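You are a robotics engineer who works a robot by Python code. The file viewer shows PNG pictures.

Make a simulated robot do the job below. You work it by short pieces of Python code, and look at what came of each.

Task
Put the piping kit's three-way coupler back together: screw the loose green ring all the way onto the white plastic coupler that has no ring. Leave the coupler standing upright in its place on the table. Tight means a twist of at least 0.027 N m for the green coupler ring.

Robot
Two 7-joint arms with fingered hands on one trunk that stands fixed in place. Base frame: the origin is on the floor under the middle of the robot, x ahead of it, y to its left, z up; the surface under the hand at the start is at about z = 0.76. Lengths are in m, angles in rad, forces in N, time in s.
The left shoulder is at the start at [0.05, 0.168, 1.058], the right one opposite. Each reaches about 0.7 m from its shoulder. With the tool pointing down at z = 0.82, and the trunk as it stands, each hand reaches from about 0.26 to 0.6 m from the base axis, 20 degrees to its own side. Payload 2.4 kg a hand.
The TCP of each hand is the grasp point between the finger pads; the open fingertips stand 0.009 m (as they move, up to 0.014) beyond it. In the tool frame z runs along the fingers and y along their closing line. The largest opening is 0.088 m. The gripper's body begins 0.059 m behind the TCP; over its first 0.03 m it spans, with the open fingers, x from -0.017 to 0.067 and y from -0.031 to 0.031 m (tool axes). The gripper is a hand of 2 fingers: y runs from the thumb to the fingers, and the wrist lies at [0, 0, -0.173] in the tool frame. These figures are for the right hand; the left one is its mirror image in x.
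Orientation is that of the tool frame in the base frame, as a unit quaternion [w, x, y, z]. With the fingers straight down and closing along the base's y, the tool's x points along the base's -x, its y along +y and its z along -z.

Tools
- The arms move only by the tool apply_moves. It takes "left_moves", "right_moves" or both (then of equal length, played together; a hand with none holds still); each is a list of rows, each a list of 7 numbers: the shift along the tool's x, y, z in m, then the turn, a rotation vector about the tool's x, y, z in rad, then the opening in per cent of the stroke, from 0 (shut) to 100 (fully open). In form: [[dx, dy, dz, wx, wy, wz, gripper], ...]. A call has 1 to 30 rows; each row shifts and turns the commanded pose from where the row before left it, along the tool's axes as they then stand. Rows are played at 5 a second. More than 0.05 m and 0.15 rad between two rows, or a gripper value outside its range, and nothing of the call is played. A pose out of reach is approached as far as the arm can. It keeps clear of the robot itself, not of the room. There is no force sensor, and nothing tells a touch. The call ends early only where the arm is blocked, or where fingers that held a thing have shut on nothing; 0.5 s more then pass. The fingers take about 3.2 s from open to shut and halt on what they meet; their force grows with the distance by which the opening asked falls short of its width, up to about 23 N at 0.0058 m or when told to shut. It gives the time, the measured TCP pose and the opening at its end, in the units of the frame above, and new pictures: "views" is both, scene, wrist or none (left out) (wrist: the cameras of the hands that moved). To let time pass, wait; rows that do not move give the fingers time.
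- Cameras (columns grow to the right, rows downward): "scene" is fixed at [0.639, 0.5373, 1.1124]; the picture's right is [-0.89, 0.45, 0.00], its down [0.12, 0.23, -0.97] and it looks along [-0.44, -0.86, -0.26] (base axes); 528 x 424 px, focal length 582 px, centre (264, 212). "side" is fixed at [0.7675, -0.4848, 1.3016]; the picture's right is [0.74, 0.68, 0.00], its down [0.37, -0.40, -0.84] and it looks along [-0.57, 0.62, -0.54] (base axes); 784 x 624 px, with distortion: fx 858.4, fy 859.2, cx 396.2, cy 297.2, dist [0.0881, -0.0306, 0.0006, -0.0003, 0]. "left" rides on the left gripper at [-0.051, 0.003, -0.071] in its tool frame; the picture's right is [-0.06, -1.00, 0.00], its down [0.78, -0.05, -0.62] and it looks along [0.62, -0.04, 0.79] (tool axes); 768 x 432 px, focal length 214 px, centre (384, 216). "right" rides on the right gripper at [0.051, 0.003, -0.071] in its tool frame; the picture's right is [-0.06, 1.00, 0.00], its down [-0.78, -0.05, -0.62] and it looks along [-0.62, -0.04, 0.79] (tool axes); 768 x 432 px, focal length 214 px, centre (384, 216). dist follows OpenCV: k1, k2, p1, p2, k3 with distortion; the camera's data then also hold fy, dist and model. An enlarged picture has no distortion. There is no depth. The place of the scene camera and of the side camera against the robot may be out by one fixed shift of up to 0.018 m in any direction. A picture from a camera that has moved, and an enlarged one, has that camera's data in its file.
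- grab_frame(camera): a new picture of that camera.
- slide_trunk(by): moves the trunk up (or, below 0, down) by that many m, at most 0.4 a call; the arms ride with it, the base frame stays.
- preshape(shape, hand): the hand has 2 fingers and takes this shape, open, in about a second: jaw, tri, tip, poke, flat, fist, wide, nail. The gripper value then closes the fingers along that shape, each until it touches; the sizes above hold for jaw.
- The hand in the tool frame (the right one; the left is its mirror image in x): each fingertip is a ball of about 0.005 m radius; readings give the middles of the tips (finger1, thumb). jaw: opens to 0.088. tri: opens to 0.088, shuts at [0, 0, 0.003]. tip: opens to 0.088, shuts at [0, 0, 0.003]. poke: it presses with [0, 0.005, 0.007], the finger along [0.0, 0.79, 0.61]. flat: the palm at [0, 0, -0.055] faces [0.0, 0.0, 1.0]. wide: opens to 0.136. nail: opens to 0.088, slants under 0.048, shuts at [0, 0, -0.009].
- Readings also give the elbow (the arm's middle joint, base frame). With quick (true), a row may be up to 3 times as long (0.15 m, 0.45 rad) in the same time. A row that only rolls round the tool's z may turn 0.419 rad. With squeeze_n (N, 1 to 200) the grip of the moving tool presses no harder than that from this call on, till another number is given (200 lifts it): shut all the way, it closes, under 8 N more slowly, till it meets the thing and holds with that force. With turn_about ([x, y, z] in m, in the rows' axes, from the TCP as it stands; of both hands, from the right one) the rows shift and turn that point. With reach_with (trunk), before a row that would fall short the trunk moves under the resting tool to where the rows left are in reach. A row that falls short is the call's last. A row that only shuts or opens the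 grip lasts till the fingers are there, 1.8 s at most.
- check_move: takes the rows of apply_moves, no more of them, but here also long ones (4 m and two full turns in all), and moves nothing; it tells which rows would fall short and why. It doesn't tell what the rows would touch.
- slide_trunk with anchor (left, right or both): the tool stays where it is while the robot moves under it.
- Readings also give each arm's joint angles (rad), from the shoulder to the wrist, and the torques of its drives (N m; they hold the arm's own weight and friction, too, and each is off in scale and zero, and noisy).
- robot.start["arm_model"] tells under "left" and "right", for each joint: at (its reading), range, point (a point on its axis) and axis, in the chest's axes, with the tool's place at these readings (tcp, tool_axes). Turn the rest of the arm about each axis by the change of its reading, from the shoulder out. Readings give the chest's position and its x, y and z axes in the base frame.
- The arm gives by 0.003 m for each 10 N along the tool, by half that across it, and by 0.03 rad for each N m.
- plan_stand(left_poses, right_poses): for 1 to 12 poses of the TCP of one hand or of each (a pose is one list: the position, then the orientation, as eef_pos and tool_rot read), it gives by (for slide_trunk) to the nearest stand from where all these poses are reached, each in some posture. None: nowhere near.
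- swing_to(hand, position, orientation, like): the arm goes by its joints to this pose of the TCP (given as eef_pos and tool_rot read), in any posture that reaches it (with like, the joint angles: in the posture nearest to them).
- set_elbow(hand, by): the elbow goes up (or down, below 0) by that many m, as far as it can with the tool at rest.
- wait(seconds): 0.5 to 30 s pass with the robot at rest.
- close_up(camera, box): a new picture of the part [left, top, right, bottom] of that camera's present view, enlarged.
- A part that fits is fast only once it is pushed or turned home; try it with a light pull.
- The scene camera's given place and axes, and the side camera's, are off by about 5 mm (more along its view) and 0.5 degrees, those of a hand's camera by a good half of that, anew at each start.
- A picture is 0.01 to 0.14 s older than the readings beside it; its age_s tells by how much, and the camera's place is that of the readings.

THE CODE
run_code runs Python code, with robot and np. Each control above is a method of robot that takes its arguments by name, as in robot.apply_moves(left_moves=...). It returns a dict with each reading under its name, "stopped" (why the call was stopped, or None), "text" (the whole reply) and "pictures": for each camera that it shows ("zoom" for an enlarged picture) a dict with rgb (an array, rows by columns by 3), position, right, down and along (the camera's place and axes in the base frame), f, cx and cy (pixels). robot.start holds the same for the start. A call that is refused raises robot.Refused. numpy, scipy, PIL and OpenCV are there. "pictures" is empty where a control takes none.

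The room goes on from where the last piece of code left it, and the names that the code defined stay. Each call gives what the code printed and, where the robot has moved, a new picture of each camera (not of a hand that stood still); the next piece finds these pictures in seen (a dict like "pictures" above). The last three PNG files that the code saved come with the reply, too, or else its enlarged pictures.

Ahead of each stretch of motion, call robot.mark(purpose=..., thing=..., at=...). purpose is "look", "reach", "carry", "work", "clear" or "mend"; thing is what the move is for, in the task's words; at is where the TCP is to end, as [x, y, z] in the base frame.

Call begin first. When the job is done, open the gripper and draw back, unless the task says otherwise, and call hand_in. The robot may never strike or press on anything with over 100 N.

Request:
begin()

```text
The code runs in /workdir/runs/start0.
clock: 0.0
left_eef_pos: [0.4432, 0.1229, 0.987]
left_tool_rot: [0.0, 0.0, 1.0, -0.001]
left_width: 0.0879
left_shape: jaw
left_fingertips: [[0.0005, 0.0486, 0.003], [0.0001, -0.0503, 0.003]]
left_joint angles: [1.632, 0.581, -1.096, 1.585, -1.623, 2.011, -0.593]
left_joint torques: [10.78, -1.02, 3.5, 0.25, 0.01, 0.18, 0.05]
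left_elbow: [0.2896, 0.2947, 1.0557]
right_eef_pos: [0.4016, -0.2697, 0.979]
right_tool_rot: [-0.001, -0.001, 1.0, 0.001]
right_width: 0.088
right_shape: jaw
right_fingertips: [[-0.0005, 0.0492, 0.004], [0.0002, -0.0486, 0.0036]]
right_joint angles: [1.531, 1.052, -0.997, 1.765, 1.571, -2.011, -0.885]
right_joint torques: [6.19, 0.76, 3.63, 0.23, 0.03, 0.03, 0.07]
right_elbow: [0.2042, -0.3898, 1.0483]
trunk travel left (down, up): [-0.289, 0.561]
chest position: [0.0352, -0.0016, 1.0608]
chest axes: [[0.9922, 0.0003, -0.125], [-0.0002, 1.0, 0.0006], [0.125, -0.0006, 0.9922]]
at 0 s; pictures: scene, right, left, side
```

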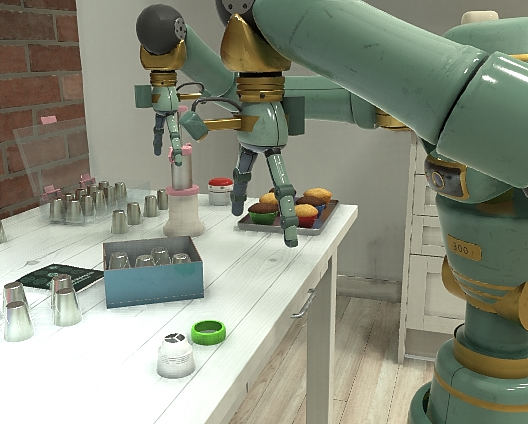

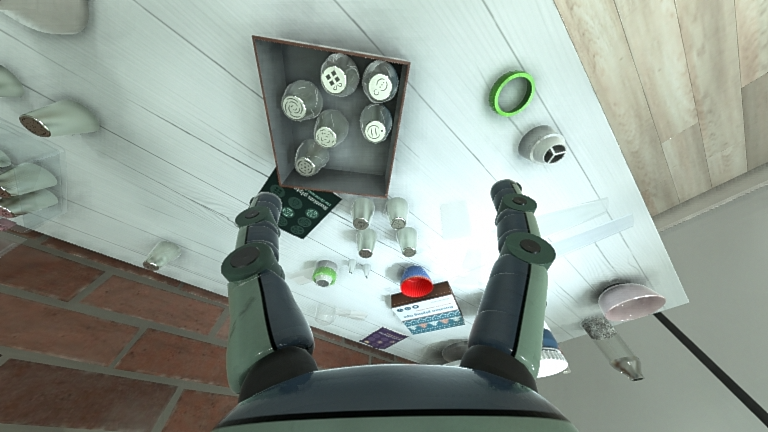

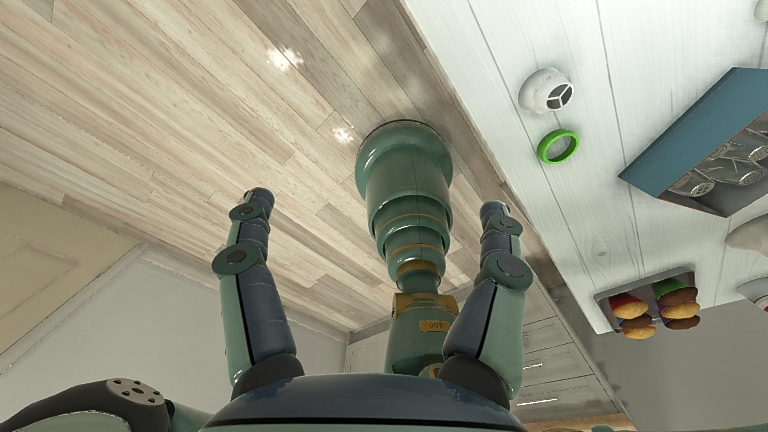

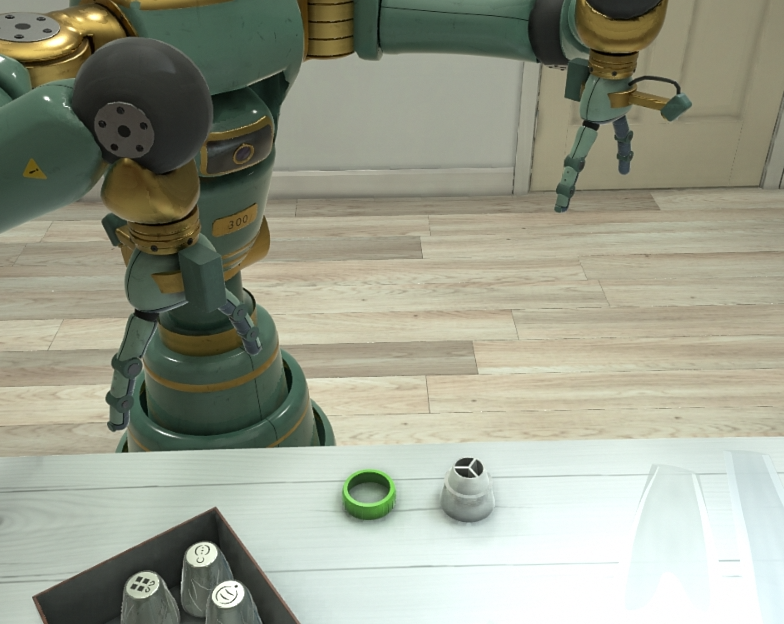

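```python
from PIL import Image
import numpy as np, json
print(robot.start.keys())
for k,v in robot.start['pictures'].items():
    print(k,{a:b for a,b in v.items() if a!='rgb'})
print(robot.start['arm_model'])
def save(p,n): Image.fromarray(np.asarray(p['rgb']).astype('uint8')).save(n)
z1=robot.close_up(camera='side',box=[325,430,515,545])['pictures']['zoom'];save(z1,'z1.png')
z2=robot.close_up(camera='scene',box=[140,305,240,390])['pictures']['zoom'];save(z2,'z2.png')
z3=robot.close_up(camera='left',box=[480,55,620,175])['pictures']['zoom'];save(z3,'z3.png')
for z in (z1,z2,z3): print(z['rgb'].shape,{a:b for a,b in z.items() if a!='rgb'})
```

```text
dict_keys(['stopped', 'text', 'clock', 'left_eef_pos', 'left_tool_rot', 'left_width', 'left_shape', 'left_fingertips', 'left_joint angles', 'left_joint torques', 'left_elbow', 'right_eef_pos', 'right_tool_rot', 'right_width', 'right_shape', 'right_fingertips', 'right_joint angles', 'right_joint torques', 'right_elbow', 'trunk travel left (down, up)', 'chest position', 'chest axes', 'pictures', 'arm_model'])
scene {'position': array([0.639 , 0.5373, 1.1124]), 'right': array([-0.8906,  0.4547,  0.    ]), 'down': array([ 0.1175,  0.2301, -0.9661]), 'along': array([-0.4393, -0.8604, -0.2583]), 'f': 582.5, 'cx': 264.0, 'cy': 212.0, 'age_s': 0.095}
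right {'position': array([ 0.3515, -0.2669,  1.0511]), 'right': array([ 0.06  ,  0.9982, -0.002 ]), 'down': array([ 0.7863, -0.0461,  0.6162]), 'along': array([ 0.615 , -0.0386, -0.7876]), 'f': 213.7, 'cx': 384.0, 'cy': 216.0, 'age_s': 0.036}
left {'position': array([0.4954, 0.1256, 1.0575]), 'right': array([ 0.0631, -0.998 , -0.0016]), 'down': array([-0.7833, -0.0505,  0.6196]), 'along': array([-0.6184, -0.0379, -0.7849]), 'f': 213.7, 'cx': 384.0, 'cy': 216.0, 'age_s': 0.042}
side {'position': array([ 0.7675, -0.4848,  1.3016]), 'right': array([0.7352, 0.6779, 0.    ]), 'down': array([ 0.3678, -0.3989, -0.84  ]), 'along': array([-0.5694,  0.6176, -0.5425]), 'f': 858.4, 'cx': 396.2, 'cy': 297.2, 'fy': 859.2, 'dist': array([ 0.0881, -0.0306,  0.0006, -0.0003,  0.    ]), 'model': 'radial', 'age_s': 0.111}
{'left': {'at': [1.63241, 0.58189, -1.09572, 1.58406, -1.62263, 2.01132, -0.59271], 'range': [[-1.15192, 2.96706], [-0.40143, 2.56563], [-2.56563, 2.56563], [0.03491, 2.51327], [-2.86234, 2.86234], [-2.00713, 2.00713], [-3.00197, 3.00197]], 'point': [[0.0157, 0.1044, 0.0], [0.0157, 0.1685, -0.0001], [0.0833, 0.2131, 0.0043], [0.2537, 0.2967, 0.0281], [0.3125, 0.2516, 0.0687], [0.3883, 0.1243, 0.1516], [0.3953, 0.1243, 0.097]], 'axis': [[-0.0001, -1.0, 0.0006], [-0.0655, 0.0006, 0.9979], [-0.8337, -0.5496, -0.0544], [0.3091, -0.3827, -0.8707], [-0.4466, 0.7499, -0.4881], [0.8225, 0.5588, 0.106], [-0.1281, 0.0005, 0.9918]], 'slides': [False, False, False, False, False, False, False], 'tcp': [0.4104, 0.1242, -0.0201], 'tool_axes': [[-0.9918, -0.0002, -0.1281], [-0.0002, 1.0, -0.0005], [0.1281, -0.0005, -0.9918]]}, 'right': {'at': [1.531, 1.05296, -0.99588, 1.76383, 1.57115, -2.01062, -0.88401], 'range': [[-1.15192, 2.96706], [-0.40143, 2.56563], [-2.56563, 2.56563], [0.03491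, 2.51327], [-2.86234, 2.86234], [-2.00713, 2.00713], [-3.00197, 3.00197]], 'point': [[0.0157, -0.1031, 0.0001], [0.0157, -0.1672, 0.0001], [0.0558, -0.2376, -0.0013], [0.17, -0.3907, 0.0097], [0.2384, -0.366, 0.0528], [0.3469, -0.2685, 0.1394], [0.3539, -0.2686, 0.0849]], 'axis': [[-0.0001, -1.0, 0.0006], [-0.0357, -0.0006, -0.9994], [0.4947, -0.8689, -0.0171], [-0.4422, -0.2686, 0.8558], [0.6395, 0.5746, 0.5108], [0.6291, -0.773, 0.082], [0.1276, -0.0014, -0.9918]], 'slides': [False, False, False, False, False, False, False], 'tcp': [0.369, -0.2687, -0.0322], 'tool_axes': [[-0.9918, -0.0005, -0.1276], [-0.0003, 1.0, -0.0015], [0.1276, -0.0014, -0.9918]]}}
(630, 784, 3) {'position': array([ 0.7675, -0.4848,  1.3016]), 'right': array([0.7352, 0.6779, 0.    ]), 'down': array([ 0.3678, -0.3989, -0.84  ]), 'along': array([-0.5694,  0.6176, -0.5425]), 'f': 3554.7, 'cx': 293.7, 'cy': -467.5, 'age_s': 0.111}
(424, 528, 3) {'position': array([0.639 , 0.5373, 1.1124]), 'right': array([-0.8906,  0.4547,  0.    ]), 'down': array([ 0.1175,  0.2301, -0.9661]), 'along': array([-0.4393, -0.8604, -0.2583]), 'f': 2905.5, 'cx': 633.1, 'cy': -463.9, 'age_s': 0.095}
(432, 768, 3) {'position': array([0.4954, 0.1256, 1.0575]), 'right': array([ 0.0631, -0.998 , -0.0016]), 'down': array([-0.7833, -0.0505,  0.6196]), 'along': array([-0.6184, -0.0379, -0.7849]), 'f': 769.2, 'cx': -213.6, 'cy': 579.6, 'age_s': 0.042}
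at 0 s; pictures: z1.png, z2.png, z3.png
```

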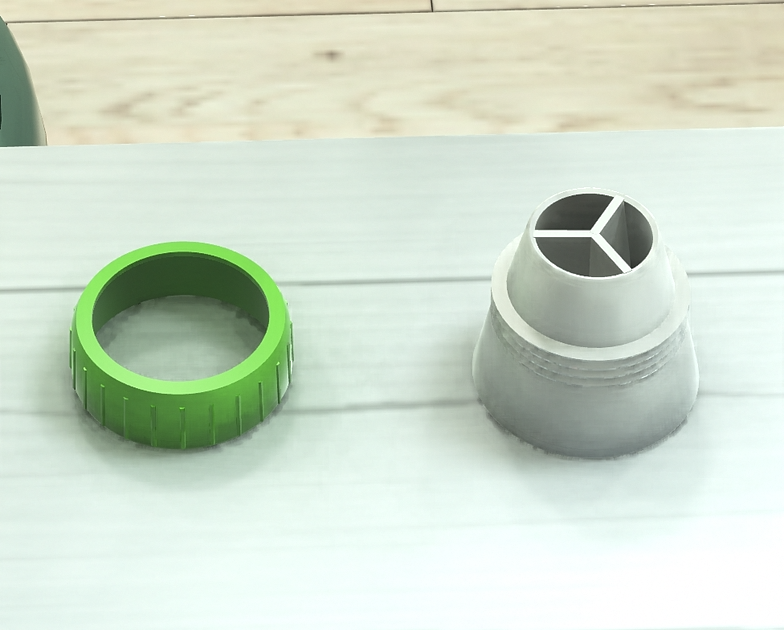

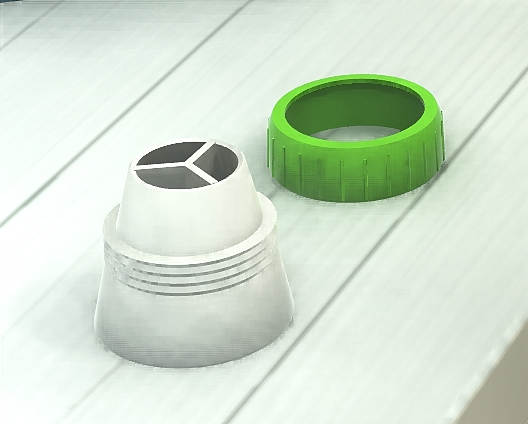

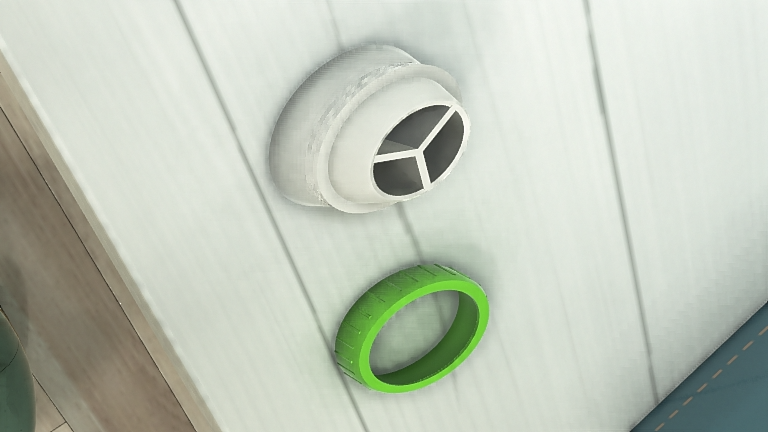

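```python
z4=robot.close_up(camera='right',box=[460,60,600,180])['pictures']['zoom'];save(z4,'z4.png')
z5=robot.close_up(camera='right',box=[280,235,408,307])['pictures']['zoom'];save(z5,'z5.png')
z6=robot.close_up(camera='side',box=[405,440,535,540])['pictures']['zoom'];save(z6,'z6.png')
for z in (z4,z5,z6): print(z['rgb'].shape,{a:b for a,b in z.items() if a!='rgb'})
```

```text
(432, 768, 3) {'position': array([ 0.3515, -0.2669,  1.0511]), 'right': array([ 0.06  ,  0.9982, -0.002 ]), 'down': array([ 0.7863, -0.0461,  0.6162]), 'along': array([ 0.615 , -0.0386, -0.7876]), 'f': 769.2, 'cx': -141.6, 'cy': 561.6, 'age_s': 0.036}
(432, 768, 3) {'position': array([ 0.3515, -0.2669,  1.0511]), 'right': array([ 0.06  ,  0.9982, -0.002 ]), 'down': array([ 0.7863, -0.0461,  0.6162]), 'along': array([ 0.615 , -0.0386, -0.7876]), 'f': 1282.0, 'cx': 624.0, 'cy': -114.0, 'age_s': 0.036}
(630, 784, 3) {'position': array([ 0.7675, -0.4848,  1.3016]), 'right': array([0.7352, 0.6779, 0.    ]), 'down': array([ 0.3678, -0.3989, -0.84  ]), 'along': array([-0.5694,  0.6176, -0.5425]), 'f': 5201.1, 'cx': -53.4, 'cy': -844.9, 'age_s': 0.111}
at 0 s; pictures: z4.png, z5.png, z6.png
```

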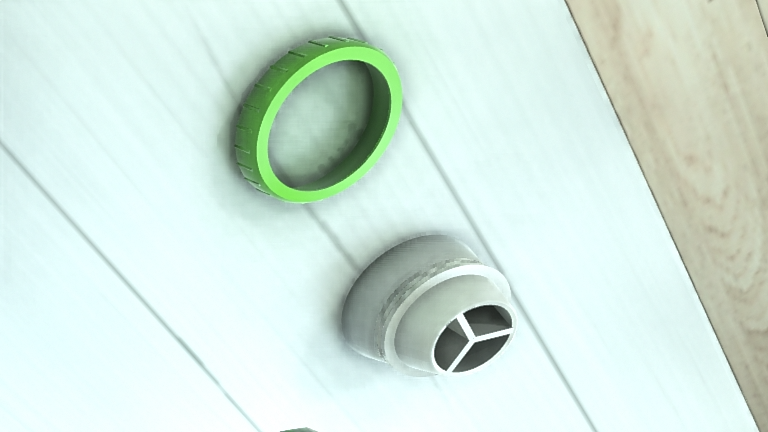

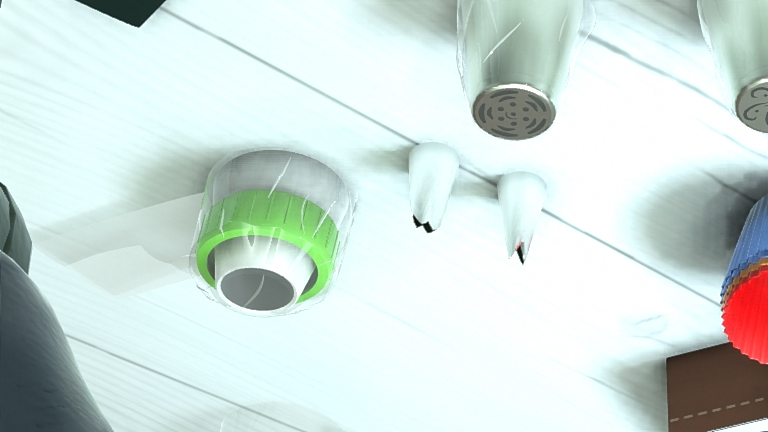

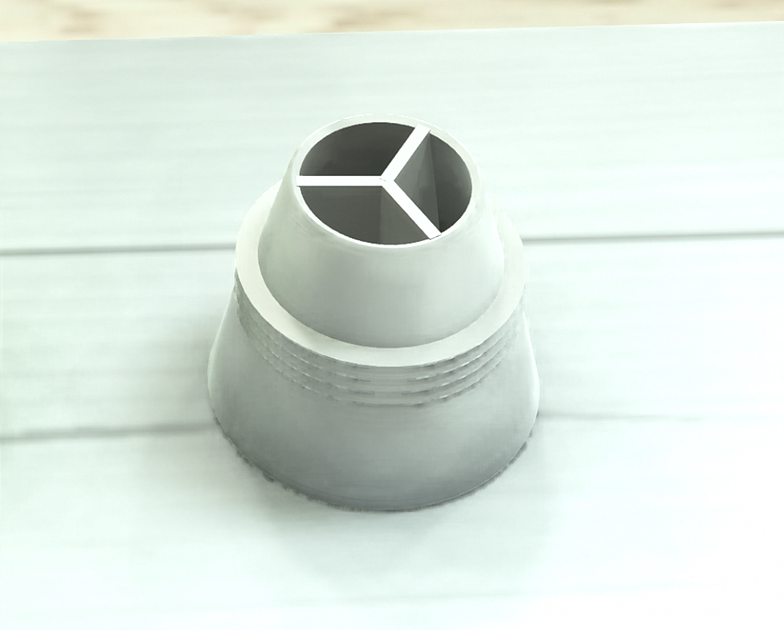

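```python
import cv2
from scipy.optimize import least_squares
from scipy.spatial.transform import Rotation as Rot
def ray(p,u,v):
    d=p['along']+p['right']*(u-p['cx'])/p['f']+p['down']*(v-p['cy'])/p.get('fy',p['f'])
    return np.array(p['position']),d/np.linalg.norm(d)
def proj(p,X):
    d=np.atleast_2d(X)-p['position']; z=d@p['along']
    return np.stack([p['cx']+p['f']*(d@p['right'])/z,p['cy']+p.get('fy',p['f'])*(d@p['down'])/z],-1)
def tri(obs):
    A=np.zeros((3,3));b=np.zeros(3)
    for p,u,v in obs:
        o,d=ray(p,u,v);M=np.eye(3)-np.outer(d,d);A+=M;b+=M@o
    X=np.linalg.solve(A,b)
    res=[]
    for p,u,v in obs:
        o,d=ray(p,u,v);res.append(((X-o)-d*((X-o)@d)).round(4))
    return X,res
def onz(p,u,v,z):
    o,d=ray(p,u,v);return o+d*(z-o[2])/d[2]
np.set_printoptions(precision=4,suppress=True,linewidth=150)
obs=[(z6,384,181),(z2,187,164),(z3,420,151),(z4,473,339)]
print(tri(obs));print(tri(obs[2:]));print(tri(obs[:2]))
obs=[(z1,180,316),(z2,355,110),(z3,424,336),(z4,330,124)]
print(tri(obs));print(tri(obs[2:]));print(tri(obs[:2]))
```

```text
(array([ 0.4603, -0.0627,  0.7983]), [array([ 0.0013, -0.0004, -0.0012]), array([ 0.009 , -0.0039,  0.002 ]), array([-0.0054,  0.0018, -0.0007]), array([-0.0049,  0.0025, -0.0002])])
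(array([ 0.4655, -0.065 ,  0.7981]), [array([-0.0001,  0.    , -0.    ]), array([ 0.0001, -0.    ,  0.    ])])
(array([ 0.4537, -0.0578,  0.7954]), [array([-0.0021, -0.    ,  0.0013]), array([ 0.0021,  0.    , -0.0013])])
(array([ 0.3974, -0.1176,  0.7729]), [array([ 0.0009, -0.001 , -0.0013]), array([ 0.0092, -0.0041,  0.001 ]), array([-0.006 ,  0.0025, -0.0003]), array([-0.0041,  0.0025,  0.0006])])
(array([ 0.4023, -0.1205,  0.7724]), [array([-0.0008,  0.0003,  0.    ]), array([ 0.0008, -0.0003, -0.    ])])
(array([ 0.3906, -0.113 ,  0.7706]), [array([-0.0022,  0.    ,  0.0016]), array([ 0.0022, -0.    , -0.0016])])
at 0 s; pictures: none, as the robot has not moved
```

```python
def shifted(p,X,u,v):
    q=dict(p);o,d=ray(p,u,v);r=(X-o)-d*((X-o)@d);q['position']=o+r;return q
Ct=np.array([0.4655,-0.065,0.7981])
s6=shifted(z6,Ct,384,181); s2=shifted(z2,Ct,187,164); s1=dict(z1);s1['position']=s6['position']
print(s6['position']-z6['position'],s2['position']-z2['position'])
def circ(c,r,z,n=120):
    t=np.linspace(0,2*np.pi,n);return np.stack([c[0]+r*np.cos(t),c[1]+r*np.sin(t),np.full(n,z)],-1)
def fitc(p,pts,c,z0,r0,free_c=False):
    def f(x):
        cc=x[2:4] if free_c else c
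        return [np.linalg.norm(onz(p,u,v,x[0])[:2]-cc[:2])-x[1] for u,v in pts]
    s=least_squares(f,[z0,r0]+(list(c[:2]) if free_c else []));return s.x,np.abs(s.fun).max()
print('top inner',fitc(s6,[(298,181),(384,122),(472,182),(385,245)],Ct,0.798,0.012))
print('shoulder outer',fitc(s6,[(235,255),(380,367),(526,262),(280,338),(480,340)],Ct,0.785,0.02))
print('shoulder inner',fitc(s6,[(258,255),(380,347),(505,262)],Ct,0.785,0.02))
print('base',fitc(s6,[(207,385),(380,511),(541,400),(270,482),(490,480)],Ct,0.76,0.02))
print('thread bottom',fitc(s6,[(380,406),(290,380),(470,380)],Ct,0.77,0.02))
print('scene')
print('top inner',fitc(s2,[(135,165),(187,141),(239,163),(187,188)],Ct,0.798,0.012))
print('shoulder outer',fitc(s2,[(103,228),(190,265),(277,215)],Ct,0.785,0.02))
print('base',fitc(s2,[(94,322),(195,367),(294,310)],Ct,0.76,0.02))
print('thread bottom',fitc(s2,[(105,258),(190,295),(279,248)],Ct,0.76,0.02))
zz=robot.close_up(camera='scene',box=[145,312,233,383])['pictures']['zoom']
im=cv2.resize(np.asarray(zz['rgb']).astype('uint8'),None,fx=2,fy=2,interpolation=cv2.INTER_CUBIC);Image.fromarray(im).save('a.png')
z7=robot.close_up(camera='side',box=[305,445,435,545])['pictures']['zoom'];save(z7,'b.png')
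```

```text
[ 0.005  -0.0008 -0.0037] [ 0.0143 -0.0057  0.0022]
top inner (array([0.7978, 0.0118]), np.float64(0.00016056445731075196))
shoulder outer (array([0.7833, 0.0199]), np.float64(0.000507322766667536))
shoulder inner (array([0.784 , 0.0169]), np.float64(0.00029462269470613076))
base (array([0.7593, 0.0233]), np.float64(0.0003387437016020567))
thread bottom (array([0.7735, 0.0176]), np.float64(0.00027848364929894745))
scene
top inner (array([0.7981, 0.012 ]), np.float64(0.00010473106464226924))
shoulder outer (array([0.7831, 0.0202]), np.float64(0.0002014619178279005))
base (array([0.7589, 0.0234]), np.float64(0.000214765778643565))
thread bottom (array([0.7331, 0.0721]), np.float64(0.016770154746434292))
at 0 s; pictures: a.png, b.png
```

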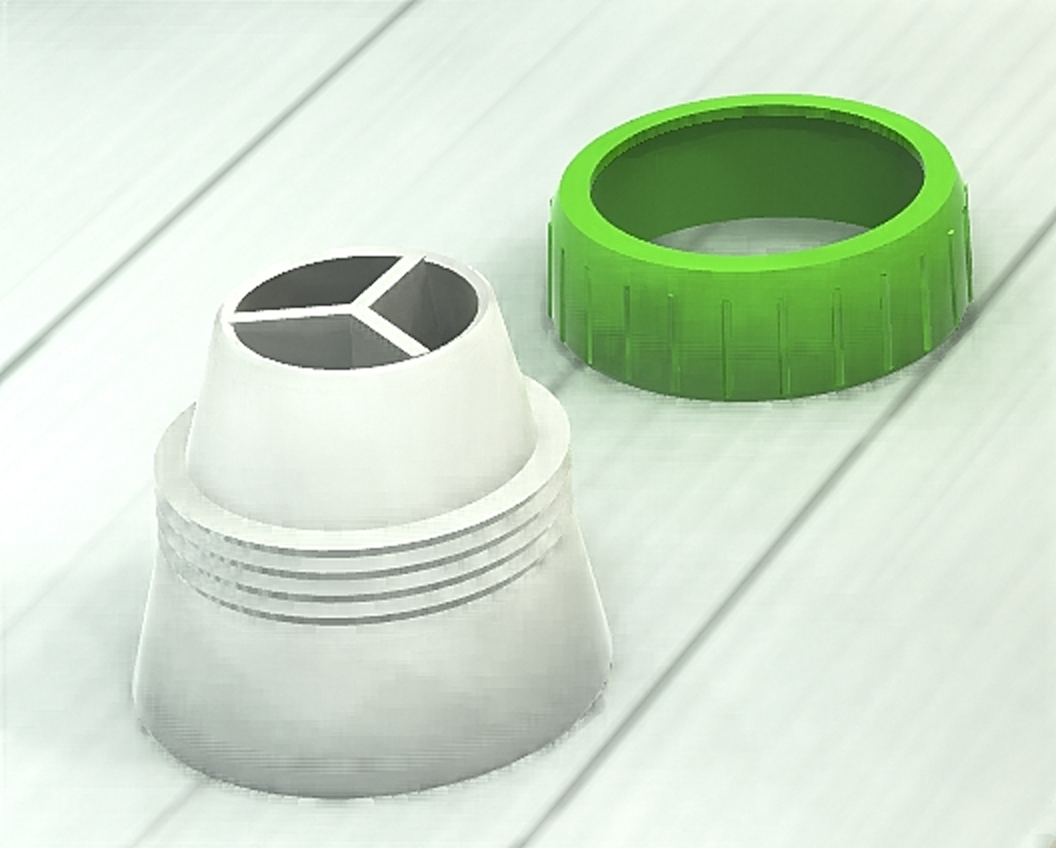

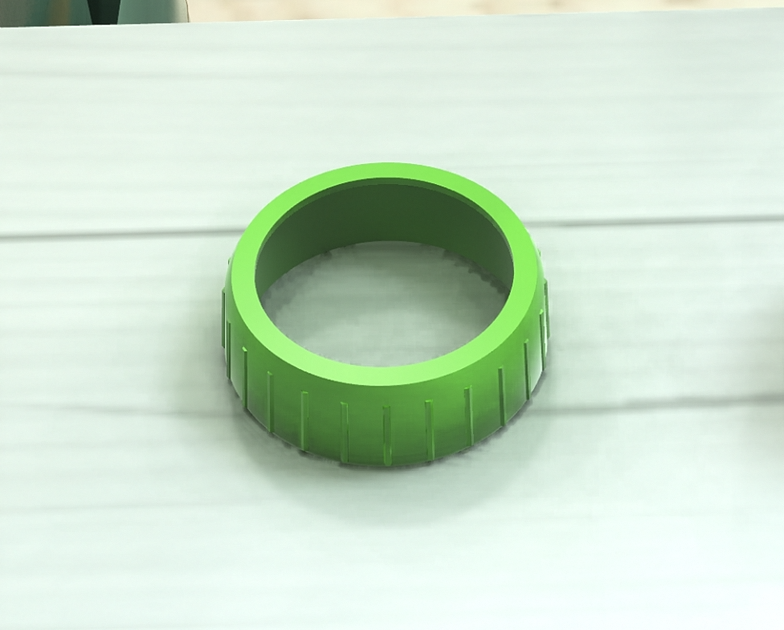

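```python
s7=dict(z7);s7['position']=s6['position']
Rt=np.array([0.4023,-0.1205,0.7724])
for z in (0.772,0.773,0.774):
    P=np.array([onz(s7,u,v,z) for u,v in [(255,272),(384,177),(514,270),(384,367)]]);print(z,P.mean(0),np.linalg.norm(P[0]-P[2])/2,np.linalg.norm(P[1]-P[3])/2)
c=np.array([onz(s7,u,v,0.773) for u,v in [(255,272),(384,177),(514,270),(384,367)]]).mean(0)
print('top outer',fitc(s7,[(231,275),(384,162),(538,272),(384,386)],c,0.773,0.02))
print('bottom outer',fitc(s7,[(222,345),(384,467),(549,345),(270,433),(500,432)],c,0.76,0.02))
# table edge
E=[onz(s1,0,147,0.759),onz(s1,784,127,0.759)];print(E)
e=(E[1]-E[0]);e/=np.linalg.norm(e);n=np.array([-e[1],e[0],0]);print(e,n,(E[0]-Ct)@n,(E[0]-Rt)@n)
pr=robot.start['pictures']['right']
print('box corners',[onz(pr,u,v,0.81) for u,v in [(253,36),(410,62),(388,197),(279,184)]])
h1=robot.close_up(camera='side',box=[500,0,760,220])['pictures']['zoom'];save(h1,'h1.png')
h2=robot.close_up(camera='side',box=[40,150,340,440])['pictures']['zoom'];save(h2,'h2.png')
h3=robot.close_up(camera='scene',box=[110,0,370,255])['pictures']['zoom']
Image.fromarray(cv2.resize(np.asarray(h3['rgb']).astype('uint8'),None,fx=2,fy=2,interpolation=cv2.INTER_CUBIC)).save('h3.png')
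```

```text
0.772 [ 0.4025 -0.1182  0.772 ] 0.01801581410459242 0.018174312455565618
0.773 [ 0.4032 -0.1189  0.773 ] 0.01798155598420044 0.01813975294132275
0.774 [ 0.4039 -0.1196  0.774 ] 0.017947297863808494 0.01810519342707988
top outer (array([0.7729, 0.0213]), np.float64(7.560434137437316e-05))
bottom outer (array([0.7589, 0.023 ]), np.float64(0.00017038264043228724))
[array([ 0.3286, -0.0995,  0.759 ]), array([0.4518, 0.0229, 0.759 ])]
[0.7095 0.7047 0.    ] [-0.7047  0.7095  0.    ] 0.07200707086819749 0.06684407468489448
box corners [array([ 0.336 , -0.3799,  0.81  ]), array([ 0.3624, -0.2442,  0.81  ]), array([ 0.5078, -0.2714,  0.81  ]), array([ 0.4798, -0.4101,  0.81  ])]
at 0 s; pictures: h1.png, h2.png, h3.png
```

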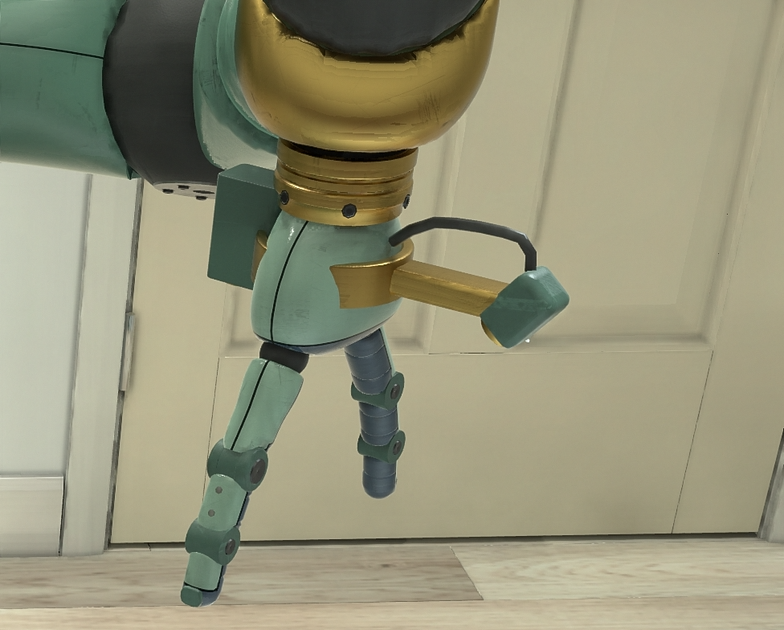

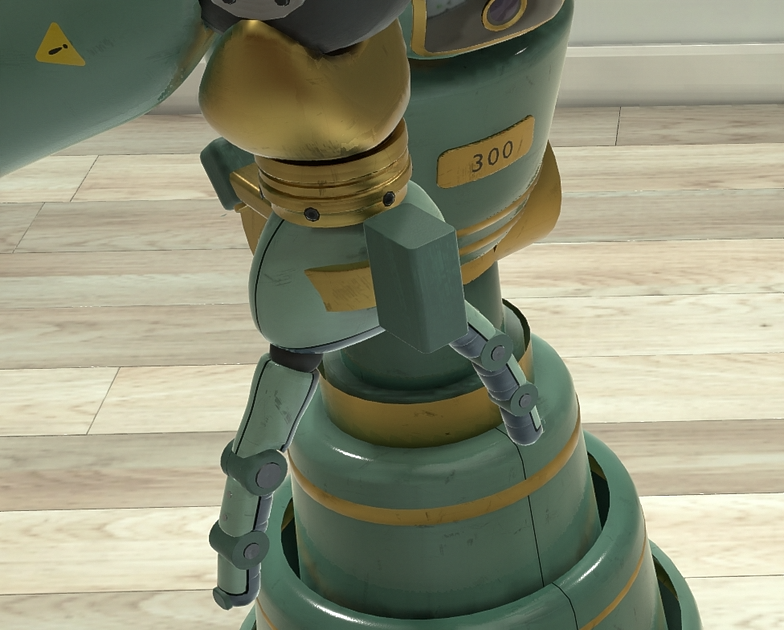

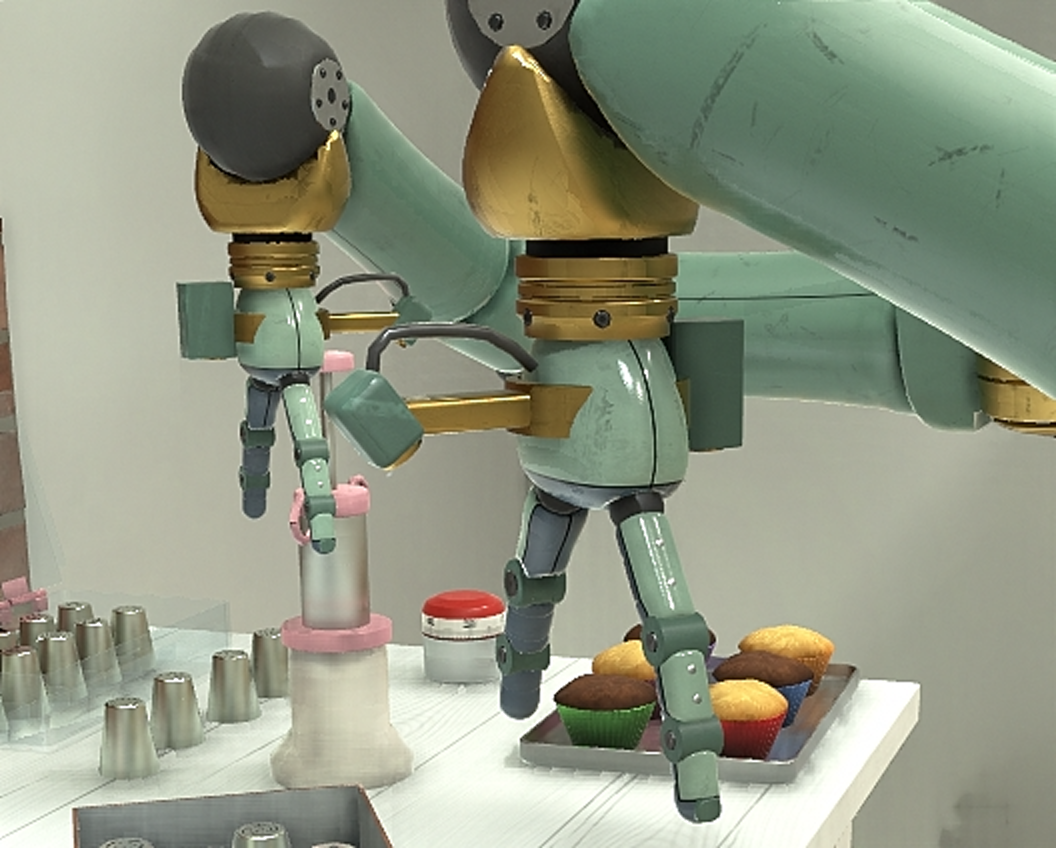

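```python
S=robot.start
def Rq(q): return Rot.from_quat([q[1],q[2],q[3],q[0]]).as_matrix()
def qR(R):
    q=Rot.from_matrix(R).as_quat();return [float(q[3]),float(q[0]),float(q[1]),float(q[2])]
dside=s6['position']-z6['position'];dscene=s2['position']-z2['position']
def sh(p,d):
    q=dict(p);q['position']=p['position']+d;return q
H1,H2,H3=sh(h1,dside),sh(h2,dside),sh(h3,dscene)
for hand,Hs in (('left',(H1,H3)),('right',(H2,H3))):
    P=np.array(S[hand+'_eef_pos']);R=Rq(S[hand+'_tool_rot'])
    tips=np.array(S[hand+'_fingertips'])@R.T+P
    print(hand,proj(Hs[0],tips),proj(Hs[1],tips)*2)
P=np.array(S['left_eef_pos']);R=Rq(S['left_tool_rot'])
def ony(p,u,v,y):
    o,d=ray(p,u,v);return o+d*(y-o[1])/d[1]
for nm,(u,v) in dict(boxlow=(742,448),boxtop=(742,320),camlow=(388,470),camfar=(326,400),camtop=(370,370),cable=(400,325),palm=(600,505),gold_l=(470,200),gold_r=(697,215),goldbot=(597,240)).items():
    print(nm,R.T@(ony(H3,u/2,v/2,P[1])-P))
for nm,(u,v) in dict(boxlow=(208,277),boxtop=(218,168),camlow=(505,347),camfar=(569,298),camtop=(545,267)).items():
    print(nm,R.T@(ony(H1,u,v,P[1])-P),R.T@(ony(H1,u,v,P[1]-0.009)-P))
P=np.array(S['right_eef_pos']);R=Rq(S['right_tool_rot'])
for nm,(u,v) in dict(boxlow=(180,357),boxtop=(177,283)).items():
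    print(nm,R.T@(ony(H3,u/2,v/2,P[1])-P))
for nm,(u,v,y) in dict(a=(428,353,-.008),b=(467,335,.008),c=(413,250,-.008),d=(455,230,.008),e=(365,222,-.008)).items():
    print(nm,R.T@(ony(H2,u,v,P[1]+y)-P))
```

```text
left [[384.225  460.9376]
 [205.9941 566.2914]] [[713.5824 787.84  ]
 [527.8385 689.2051]]
right [[520.2275 418.8231]
 [226.6452 578.7333]] [[319.373  539.4596]
 [249.9431 505.1357]]
boxlow [ 0.0356 -0.0001 -0.0657]
boxtop [ 0.0349 -0.0002 -0.0966]
camlow [-0.0568 -0.0001 -0.0662]
camfar [-0.0708 -0.0002 -0.0825]
camtop [-0.0604 -0.0002 -0.0886]
cable [-0.053  -0.0002 -0.0981]
palm [-0.0035 -0.0001 -0.0545]
gold_l [-0.0357 -0.0002 -0.1248]
gold_r [ 0.0221 -0.0002 -0.1213]
goldbot [-0.0042 -0.0002 -0.1159]
boxlow [ 0.0402 -0.0001 -0.0588] [ 0.0348 -0.0091 -0.0625]
boxtop [ 0.0409 -0.0002 -0.0907] [ 0.0354 -0.0092 -0.094 ]
camlow [-0.0537 -0.0001 -0.0623] [-0.0578 -0.0091 -0.066 ]
camfar [-0.0688 -0.0002 -0.0798] [-0.0726 -0.0092 -0.0832]
camtop [-0.0607 -0.0002 -0.0862] [-0.0647 -0.0092 -0.0895]
boxlow [-0.0407  0.0001 -0.0679]
boxtop [-0.0402  0.0001 -0.0978]
a [-0.046  -0.008  -0.0686]
b [-0.0396  0.008  -0.0631]
c [-0.0458 -0.0079 -0.0973]
d [-0.0401  0.0081 -0.0935]
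e [-0.027  -0.0079 -0.0974]
at 0 s; pictures: none, as the robot has not moved
```

```python
ps=S['pictures']['scene'];PS=sh(ps,dscene)
def onplane(p,u,v,P0,nn):
    o,d=ray(p,u,v);return o+d*((P0-o)@nn)/(d@nn)
for uv in [(292,315),(314,291),(357,206),(357,222)]:
    X=onplane(PS,*uv,E[0],n);print('edge plane',uv,X,(X-Ct)@e)
pl=S['pictures']['left']
for p,uv in [(z3,(0,48)),(z3,(218,432)),(z4,(566,0)),(z4,(763,432))]:
    X=onz(p,*uv,0.759);print('edge',(X-Ct)@n,(X-Ct)@e)
# assembled reference coupler
c5=np.mean([onz(z5,u,v,0.798) for u,v in [(220,290),(295,288),(257,267),(257,311)]],0);print(c5)
print('ref top',fitc(z5,[(220,290),(295,288),(257,267),(257,311)],c5,.798,.012))
print('ref ring top',fitc(z5,[(196,262),(264,226),(333,268)],c5,.785,.021))
print('ref ring bot',fitc(z5,[(208,214),(272,190),(335,222)],c5,.772,.023))
print('ref base',fitc(z5,[(210,178),(278,150),(340,182)],c5,.76,.023))
def fk(hand,q,rd):
    m=S['arm_model'][hand];T=np.eye(4);pts=[]
    for a0,pt,ax,qq in zip(m['at'],m['point'],m['axis'],q):
        pt=np.array(pt);ax=np.array(ax)/np.linalg.norm(ax)
        pts.append(T[:3,:3]@pt+T[:3,3])
        Rr=Rot.from_rotvec(ax*(qq-a0)).as_matrix();A=np.eye(4);A[:3,:3]=Rr;A[:3,3]=pt-Rr@pt;T=T@A
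    Cp=np.array(rd['chest position']);CR=np.array(rd['chest axes']).T
    p=Cp+CR@(T[:3,:3]@np.array(m['tcp'])+T[:3,3]);R=CR@T[:3,:3]@np.array(m['tool_axes']).T
    return p,R,[Cp+CR@x for x in pts]
def ik(hand,p,R,q0,rd):
    rg=np.array(S['arm_model'][hand]['range']);q0=np.clip(q0,rg[:,0]+1e-3,rg[:,1]-1e-3)
    def f(q):
        pp,RR,_=fk(hand,q,rd);return np.r_[pp-p,0.2*Rot.from_matrix(RR@R.T).as_rotvec(),0.002*(q-q0)]
    s=least_squares(f,q0,bounds=(rg[:,0],rg[:,1]));return s.x,np.abs(s.fun[:6]).max()
def prof(N,ramp=0.2):
    t=(np.arange(N)+.5)/N;v=np.minimum(1,np.minimum(t,1-t)/ramp);return np.cumsum(v)/v.sum()
def line(p0,R0,p1,R1,N,g0,g1,ctrl=None,ramp=0.2):
    w=Rot.from_matrix(R0.T@R1).as_rotvec();out=[]
    for s in prof(N,ramp):
        p=p0+(p1-p0)*s if ctrl is None else (1-s)**2*p0+2*s*(1-s)*ctrl+s*s*p1
        out.append((p,R0@Rot.from_rotvec(w*s).as_matrix(),g0+(g1-g0)*s))
    return out
def rows(p,R,path):
    out=[]
    for p1,R1,g in path:
        out.append([float(x) for x in np.r_[R.T@(p1-p),Rot.from_matrix(R.T@R1).as_rotvec(),g]]);p,R=p1,R1
    return out
Rdown=np.diag([-1.,1,-1])
def Rd(yaw): return Rot.from_rotvec([0,0,np.radians(yaw)]).as_matrix()@Rdown
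th=np.radians(14);Z=np.array([0,0,1.])
zl=-n*np.cos(th)-Z*np.sin(th);xl=-n*np.sin(th)+Z*np.cos(th);RL=np.stack([xl,np.cross(zl,xl),zl],1)
cmd={h:[np.array(S[h+'_eef_pos']),Rq(S[h+'_tool_rot']),100.] for h in('left','right')}
Lg=np.array([Ct[0],Ct[1],0.7658])-0.003*zl
Lpre=Lg-0.04*zl+Z*0.004
Rpre=np.array([0.4025,-0.120,0.800])
pL=line(*cmd['left'][:2],Lpre,RL,24,100,72,ctrl=Lpre-0.07*zl+Z*0.03)
pR=line(*cmd['right'][:2],Rpre,Rd(60),24,100,70,ctrl=Rpre+Z*0.12)
for h,path in(('left',pL),('right',pR+line(Rpre,Rd(60),np.r_[Ct[:2],0.795],Rd(120),6,0,0))):
    q=np.array(S[h+'_joint angles'])
    for i,(p,R,g) in enumerate(path):
        q,err=ik(h,p,R,q,S)
        if i%3==2:print(h,i,q,round(err,4),fk(h,q,S)[2][3])
r=robot.check_move(left_moves=rows(*cmd['left'][:2],pL),right_moves=rows(*cmd['right'][:2],pR));print(r)
```

```text
edge plane (292, 315) [ 0.2341 -0.1933  0.7247] -0.2545868465417752
edge plane (314, 291) [ 0.1282 -0.2986  0.7055] -0.4039323133147092
edge plane (357, 206) [-0.1974 -0.6219  0.752 ] -0.862775365921486
edge plane (357, 222) [-0.2053 -0.6298  0.7073] -0.8739661130622475
edge 0.07558778418178136 0.09658608193338823
edge 0.07707595273514622 -0.08252086894883667
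edge 0.07385494533660678 -0.055392870715687076
edge 0.07475560584209068 0.1683472827290725
[ 0.7121 -0.4114  0.798 ]
ref top (array([0.7981, 0.0126]), np.float64(0.00016825617173131698))
ref ring top (array([0.7892, 0.0228]), np.float64(0.0007671282592173027))
ref ring bot (array([0.7747, 0.0227]), np.float64(0.00028270869848623023))
ref base (array([0.7603, 0.0251]), np.float64(0.001338759932192464))
left 2 [ 1.5729  0.5876 -1.0778  1.5921 -1.5988  1.949  -0.4908] 0.0 [0.289  0.2967 1.0434]
left 5 [ 1.4018  0.6277 -1.0182  1.6737 -1.5511  1.7501 -0.2023] 0.0 [0.2777 0.3068 1.0061]
left 8 [ 1.1931  0.6757 -0.9594  1.7664 -1.5609  1.4729  0.0657] 0.0 [0.2559 0.3185 0.965 ]
left 11 [ 0.9735  0.7026 -0.91    1.842  -1.6336  1.1631  0.308 ] 0.0 [0.2277 0.3251 0.9265]
left 14 [ 0.7553  0.6813 -0.8664  1.8824 -1.7859  0.8531  0.5684] 0.0 [0.1973 0.321  0.8896]
left 17 [ 0.5271  0.569  -0.7783  1.876  -2.0641  0.6149  0.8815] 0.0 [0.1627 0.2964 0.8478]
left 20 [ 0.3107  0.345  -0.6155  1.8277 -2.3639  0.5125  1.1086] 0.0 [0.1217 0.2435 0.8079]
left 23 [ 0.2464  0.2447 -0.5542  1.8014 -2.4578  0.4837  1.1622] 0.0 [0.1071 0.2185 0.798 ]
right 2 [ 1.5165  1.017  -1.0114  1.7701  1.5611 -1.99   -0.8981] 0.0 [ 0.2129 -0.3865  1.0449]
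right 5 [ 1.4843  0.9458 -1.0389  1.827   1.5437 -1.9511 -0.9248] 0.0 [ 0.2273 -0.3742  1.0359]
right 8 [ 1.4457  0.8701 -1.0781  1.8626  1.503  -1.9041 -0.9898] 0.0 [ 0.2411 -0.3598  1.0244]
right 11 [ 1.4034  0.8058 -1.1241  1.8754  1.4477 -1.852  -1.0875] 0.0 [ 0.2509 -0.3466  1.0118]
right 14 [ 1.3573  0.7566 -1.1749  1.8708  1.3841 -1.7923 -1.2132] 0.0 [ 0.2565 -0.3359  0.9986]
right 17 [ 1.3078  0.7237 -1.2292  1.8511  1.317  -1.7228 -1.3628] 0.0 [ 0.2581 -0.3284  0.985 ]
right 20 [ 1.2614  0.707  -1.2791  1.821   1.2578 -1.651  -1.5133] 0.0 [ 0.2565 -0.3243  0.9731]
right 23 [ 1.2446  0.7036 -1.2967  1.8073  1.2375 -1.6233 -1.5698] 0.0 [ 0.2554 -0.3235  0.969 ]
right 26 [ 1.3133  0.5615 -1.3543  1.6083  1.2529 -1.5897 -2.1325] 0.0 [ 0.279  -0.29    0.9744]
right 29 [ 1.3716  0.4092 -1.4034  1.3741  1.2764 -1.5482 -2.7216] 0.0 [ 0.298  -0.2514  0.9817]
{'stopped': None, 'text': 'every row is in reach\nleft fingertips at the last pose, as now bent (base frame): [[0.402, -0.071, 0.779], [0.473, -0.001, 0.78]]\nright fingertips at the last pose, as now bent (base frame): [[0.358, -0.096, 0.797], [0.443, -0.145, 0.798]]', 'every row is in reach': '', 'left fingertips at the last pose, as now bent (base frame)': [[0.402, -0.071, 0.779], [0.473, -0.001, 0.78]], 'right fingertips at the last pose, as now bent (base frame)': [[0.358, -0.096, 0.797], [0.443, -0.145, 0.798]], 'pictures': {}}
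at 0 s; pictures: scene, side
```

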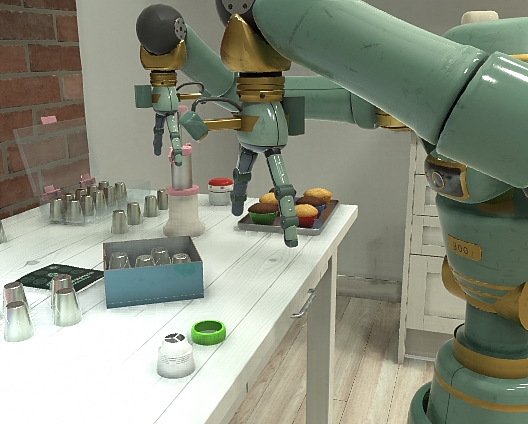

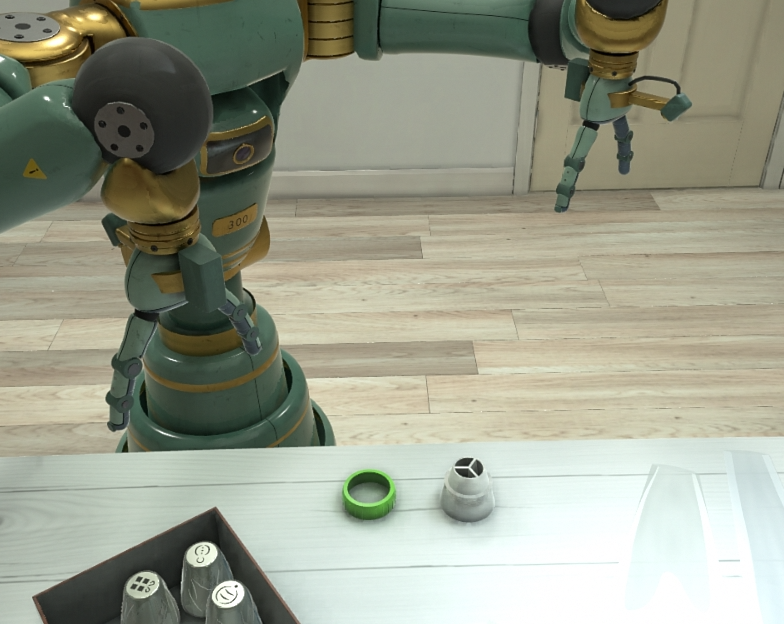

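```python
th=np.radians(13)
zl=-n*np.cos(th)-Z*np.sin(th);xl=-n*np.sin(th)+Z*np.cos(th);RL=np.stack([xl,np.cross(zl,xl),zl],1)
Lg=np.array([Ct[0],Ct[1],0.7658])-0.003*zl
Lpre=Lg-0.04*zl+Z*0.004
pL=line(*cmd['left'][:2],Lpre,RL,24,100,72,ctrl=Lpre-0.07*zl+Z*0.03)
pR=line(*cmd['right'][:2],Rpre,Rd(60),24,100,70,ctrl=Rpre+Z*0.12)
log=[]
def go(left=None,right=None,quiet=False,**kw):
    global last
    a={}
    for h,path in(('left',left),('right',right)):
        if path: a[h+'_moves']=rows(*cmd[h][:2],path)
    r=robot.apply_moves(**a,**kw);last=r;log.append({k:v for k,v in r.items() if k!='pictures'})
    if r['stopped']: print('STOPPED',r['stopped'])
    if not quiet: print(r['text'])
    for h,path in(('left',left),('right',right)):
        if path:
            cmd[h]=[path[-1][0].copy(),path[-1][1].copy(),path[-1][2]]
            print(h,'err',np.array(r[h+'_eef_pos'])-cmd[h][0],Rot.from_matrix(Rq(r[h+'_tool_rot'])@cmd[h][1].T).as_rotvec())
    return r
robot.mark(purpose='reach',thing='green ring (right hand) and white coupler (left hand)',at=Rpre.tolist())
r=go(left=pL,right=pR)
```

```text
clock: 5.7
left_eef_pos: [0.435, -0.0352, 0.7796]
left_tool_rot: [0.24, 0.723, -0.302, 0.574]
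left_width: 0.0648
left_shape: jaw
left_fingertips: [[-0.0007, 0.037, 0.0035], [-0.0002, -0.0371, 0.0028]]
left_joint angles: [0.309, 0.349, -0.681, 1.812, -2.578, 0.389, 1.396]
left_joint torques: [6.05, -0.5, 1.94, 2.82, 0.07, -0.06, 0.02]
left_elbow: [0.1218, 0.2437, 0.8067]
right_eef_pos: [0.4006, -0.1213, 0.8018]
right_tool_rot: [-0.002, -0.499, 0.866, -0.003]
right_width: 0.0638
right_shape: jaw
right_fingertips: [[-0.0003, 0.0368, 0.0034], [-0.0006, -0.0359, 0.0035]]
right_joint angles: [1.36, 0.73, -1.438, 1.834, 1.306, -1.55, -1.524]
right_joint torques: [7.8, 0.98, 4.15, 0.78, 0.03, -0.01, 0.1]
right_elbow: [0.256, -0.3292, 0.9901]
left joints allow a turn about the tool's z of: [4.712, -1.745]
right joints allow a turn about the tool's z of: [4.712, -1.396]
trunk travel left (down, up): [-0.289, 0.561]
chest position: [0.0333, -0.0001, 1.0602]
chest axes: [[0.9922, 0.0001, -0.1246], [0.0, 1.0, 0.0004], [0.1246, -0.0004, 0.9922]]
left err [-0.001   0.0001  0.0001] [ 0.001   0.0015 -0.0029]
right err [-0.0019 -0.0013  0.0018] [-0.0072  0.0005 -0.0017]
at 6 s; pictures: scene, right, left, side
```

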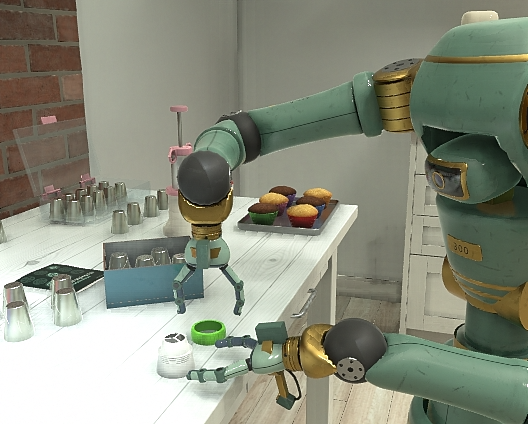

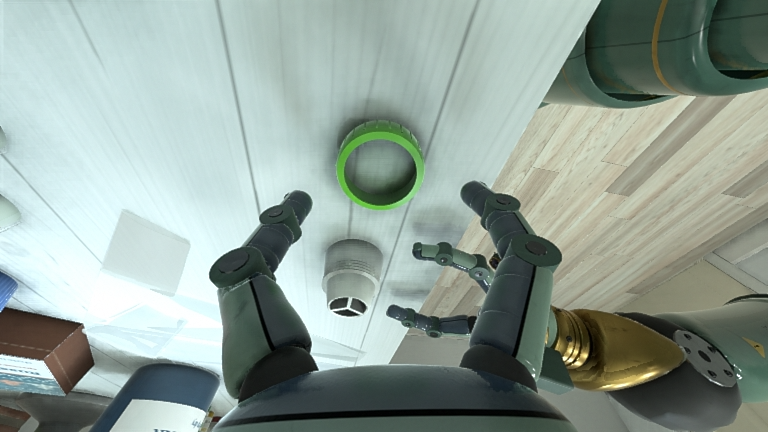

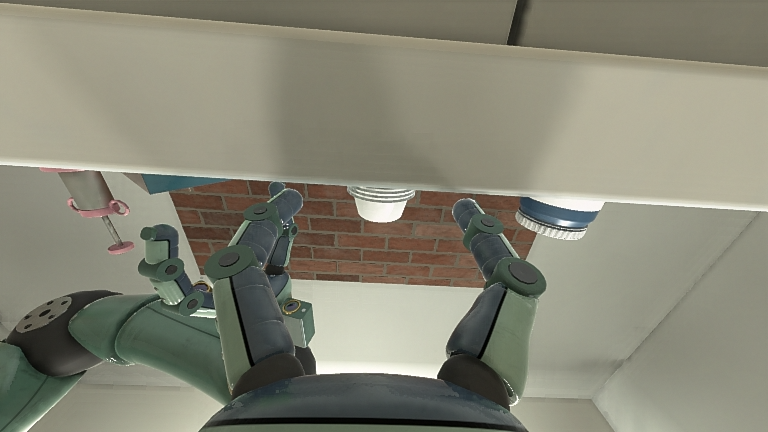

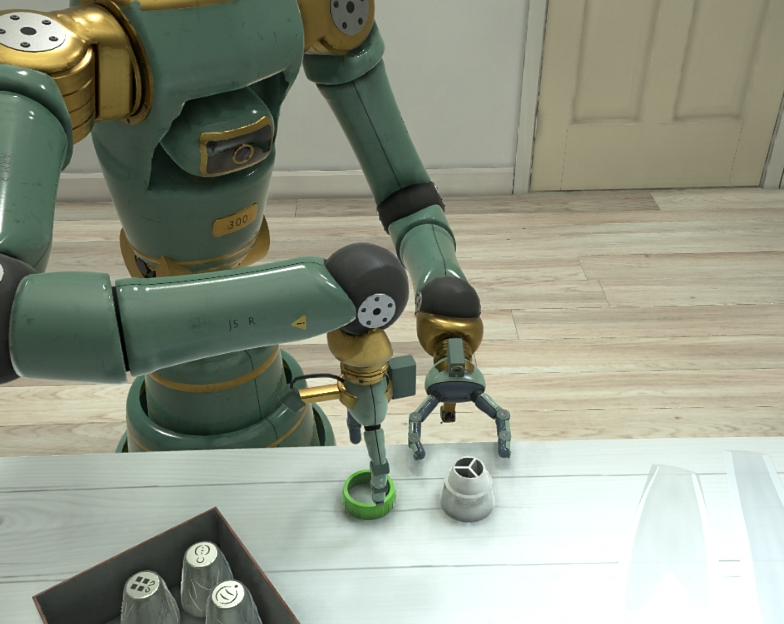

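```python
r1=last;seen1=dict(seen)
def cu(cam,box,name=None,scale=1):
    z=robot.close_up(camera=cam,box=box)['pictures']['zoom']
    if name: Image.fromarray(cv2.resize(np.asarray(z['rgb']).astype('uint8'),None,fx=scale,fy=scale,interpolation=cv2.INTER_CUBIC)).save(name)
    return z
def tips(r,h): return np.array(r[h+'_fingertips'])@Rq(r[h+'_tool_rot']).T+np.array(r[h+'_eef_pos'])
a1=cu('side',[335,390,525,535],'a.png',1.5)
a2=cu('scene',[150,285,275,390],'b.png',2)
a3=cu('right',[270,110,520,340],'c.png',2)
T=np.r_[tips(r1,'left'),tips(r1,'right')];print(T)
print(proj(sh(a1,dside),T)*1.5);print(proj(sh(a2,dscene),T)*2);print(proj(a3,T)*2)
print(proj(a3,Ct)*2,proj(a3,[0.4032,-0.1189,0.773])*2)
```

```text
[[ 0.411  -0.0635  0.7781]
 [ 0.4633 -0.011   0.7788]
 [ 0.3689 -0.1026  0.7983]
 [ 0.432  -0.1388  0.7984]]
[[ 523.5075  415.9364]
 [1048.4518  397.3412]
 [ 110.8388  309.1732]
 [ 258.9503  677.0516]]
[[578.7645 474.9473]
 [371.7306 719.1713]
 [724.5266 199.75  ]
 [273.5571 189.6649]]
[[ 856.      537.2672]
 [ 760.7171  757.7637]
 [1051.7101  327.2372]
 [ 399.4859  362.688 ]]
[[588.934  735.9287]] [[712.4948 260.5471]]
at 6 s; pictures: a.png, b.png, c.png
```

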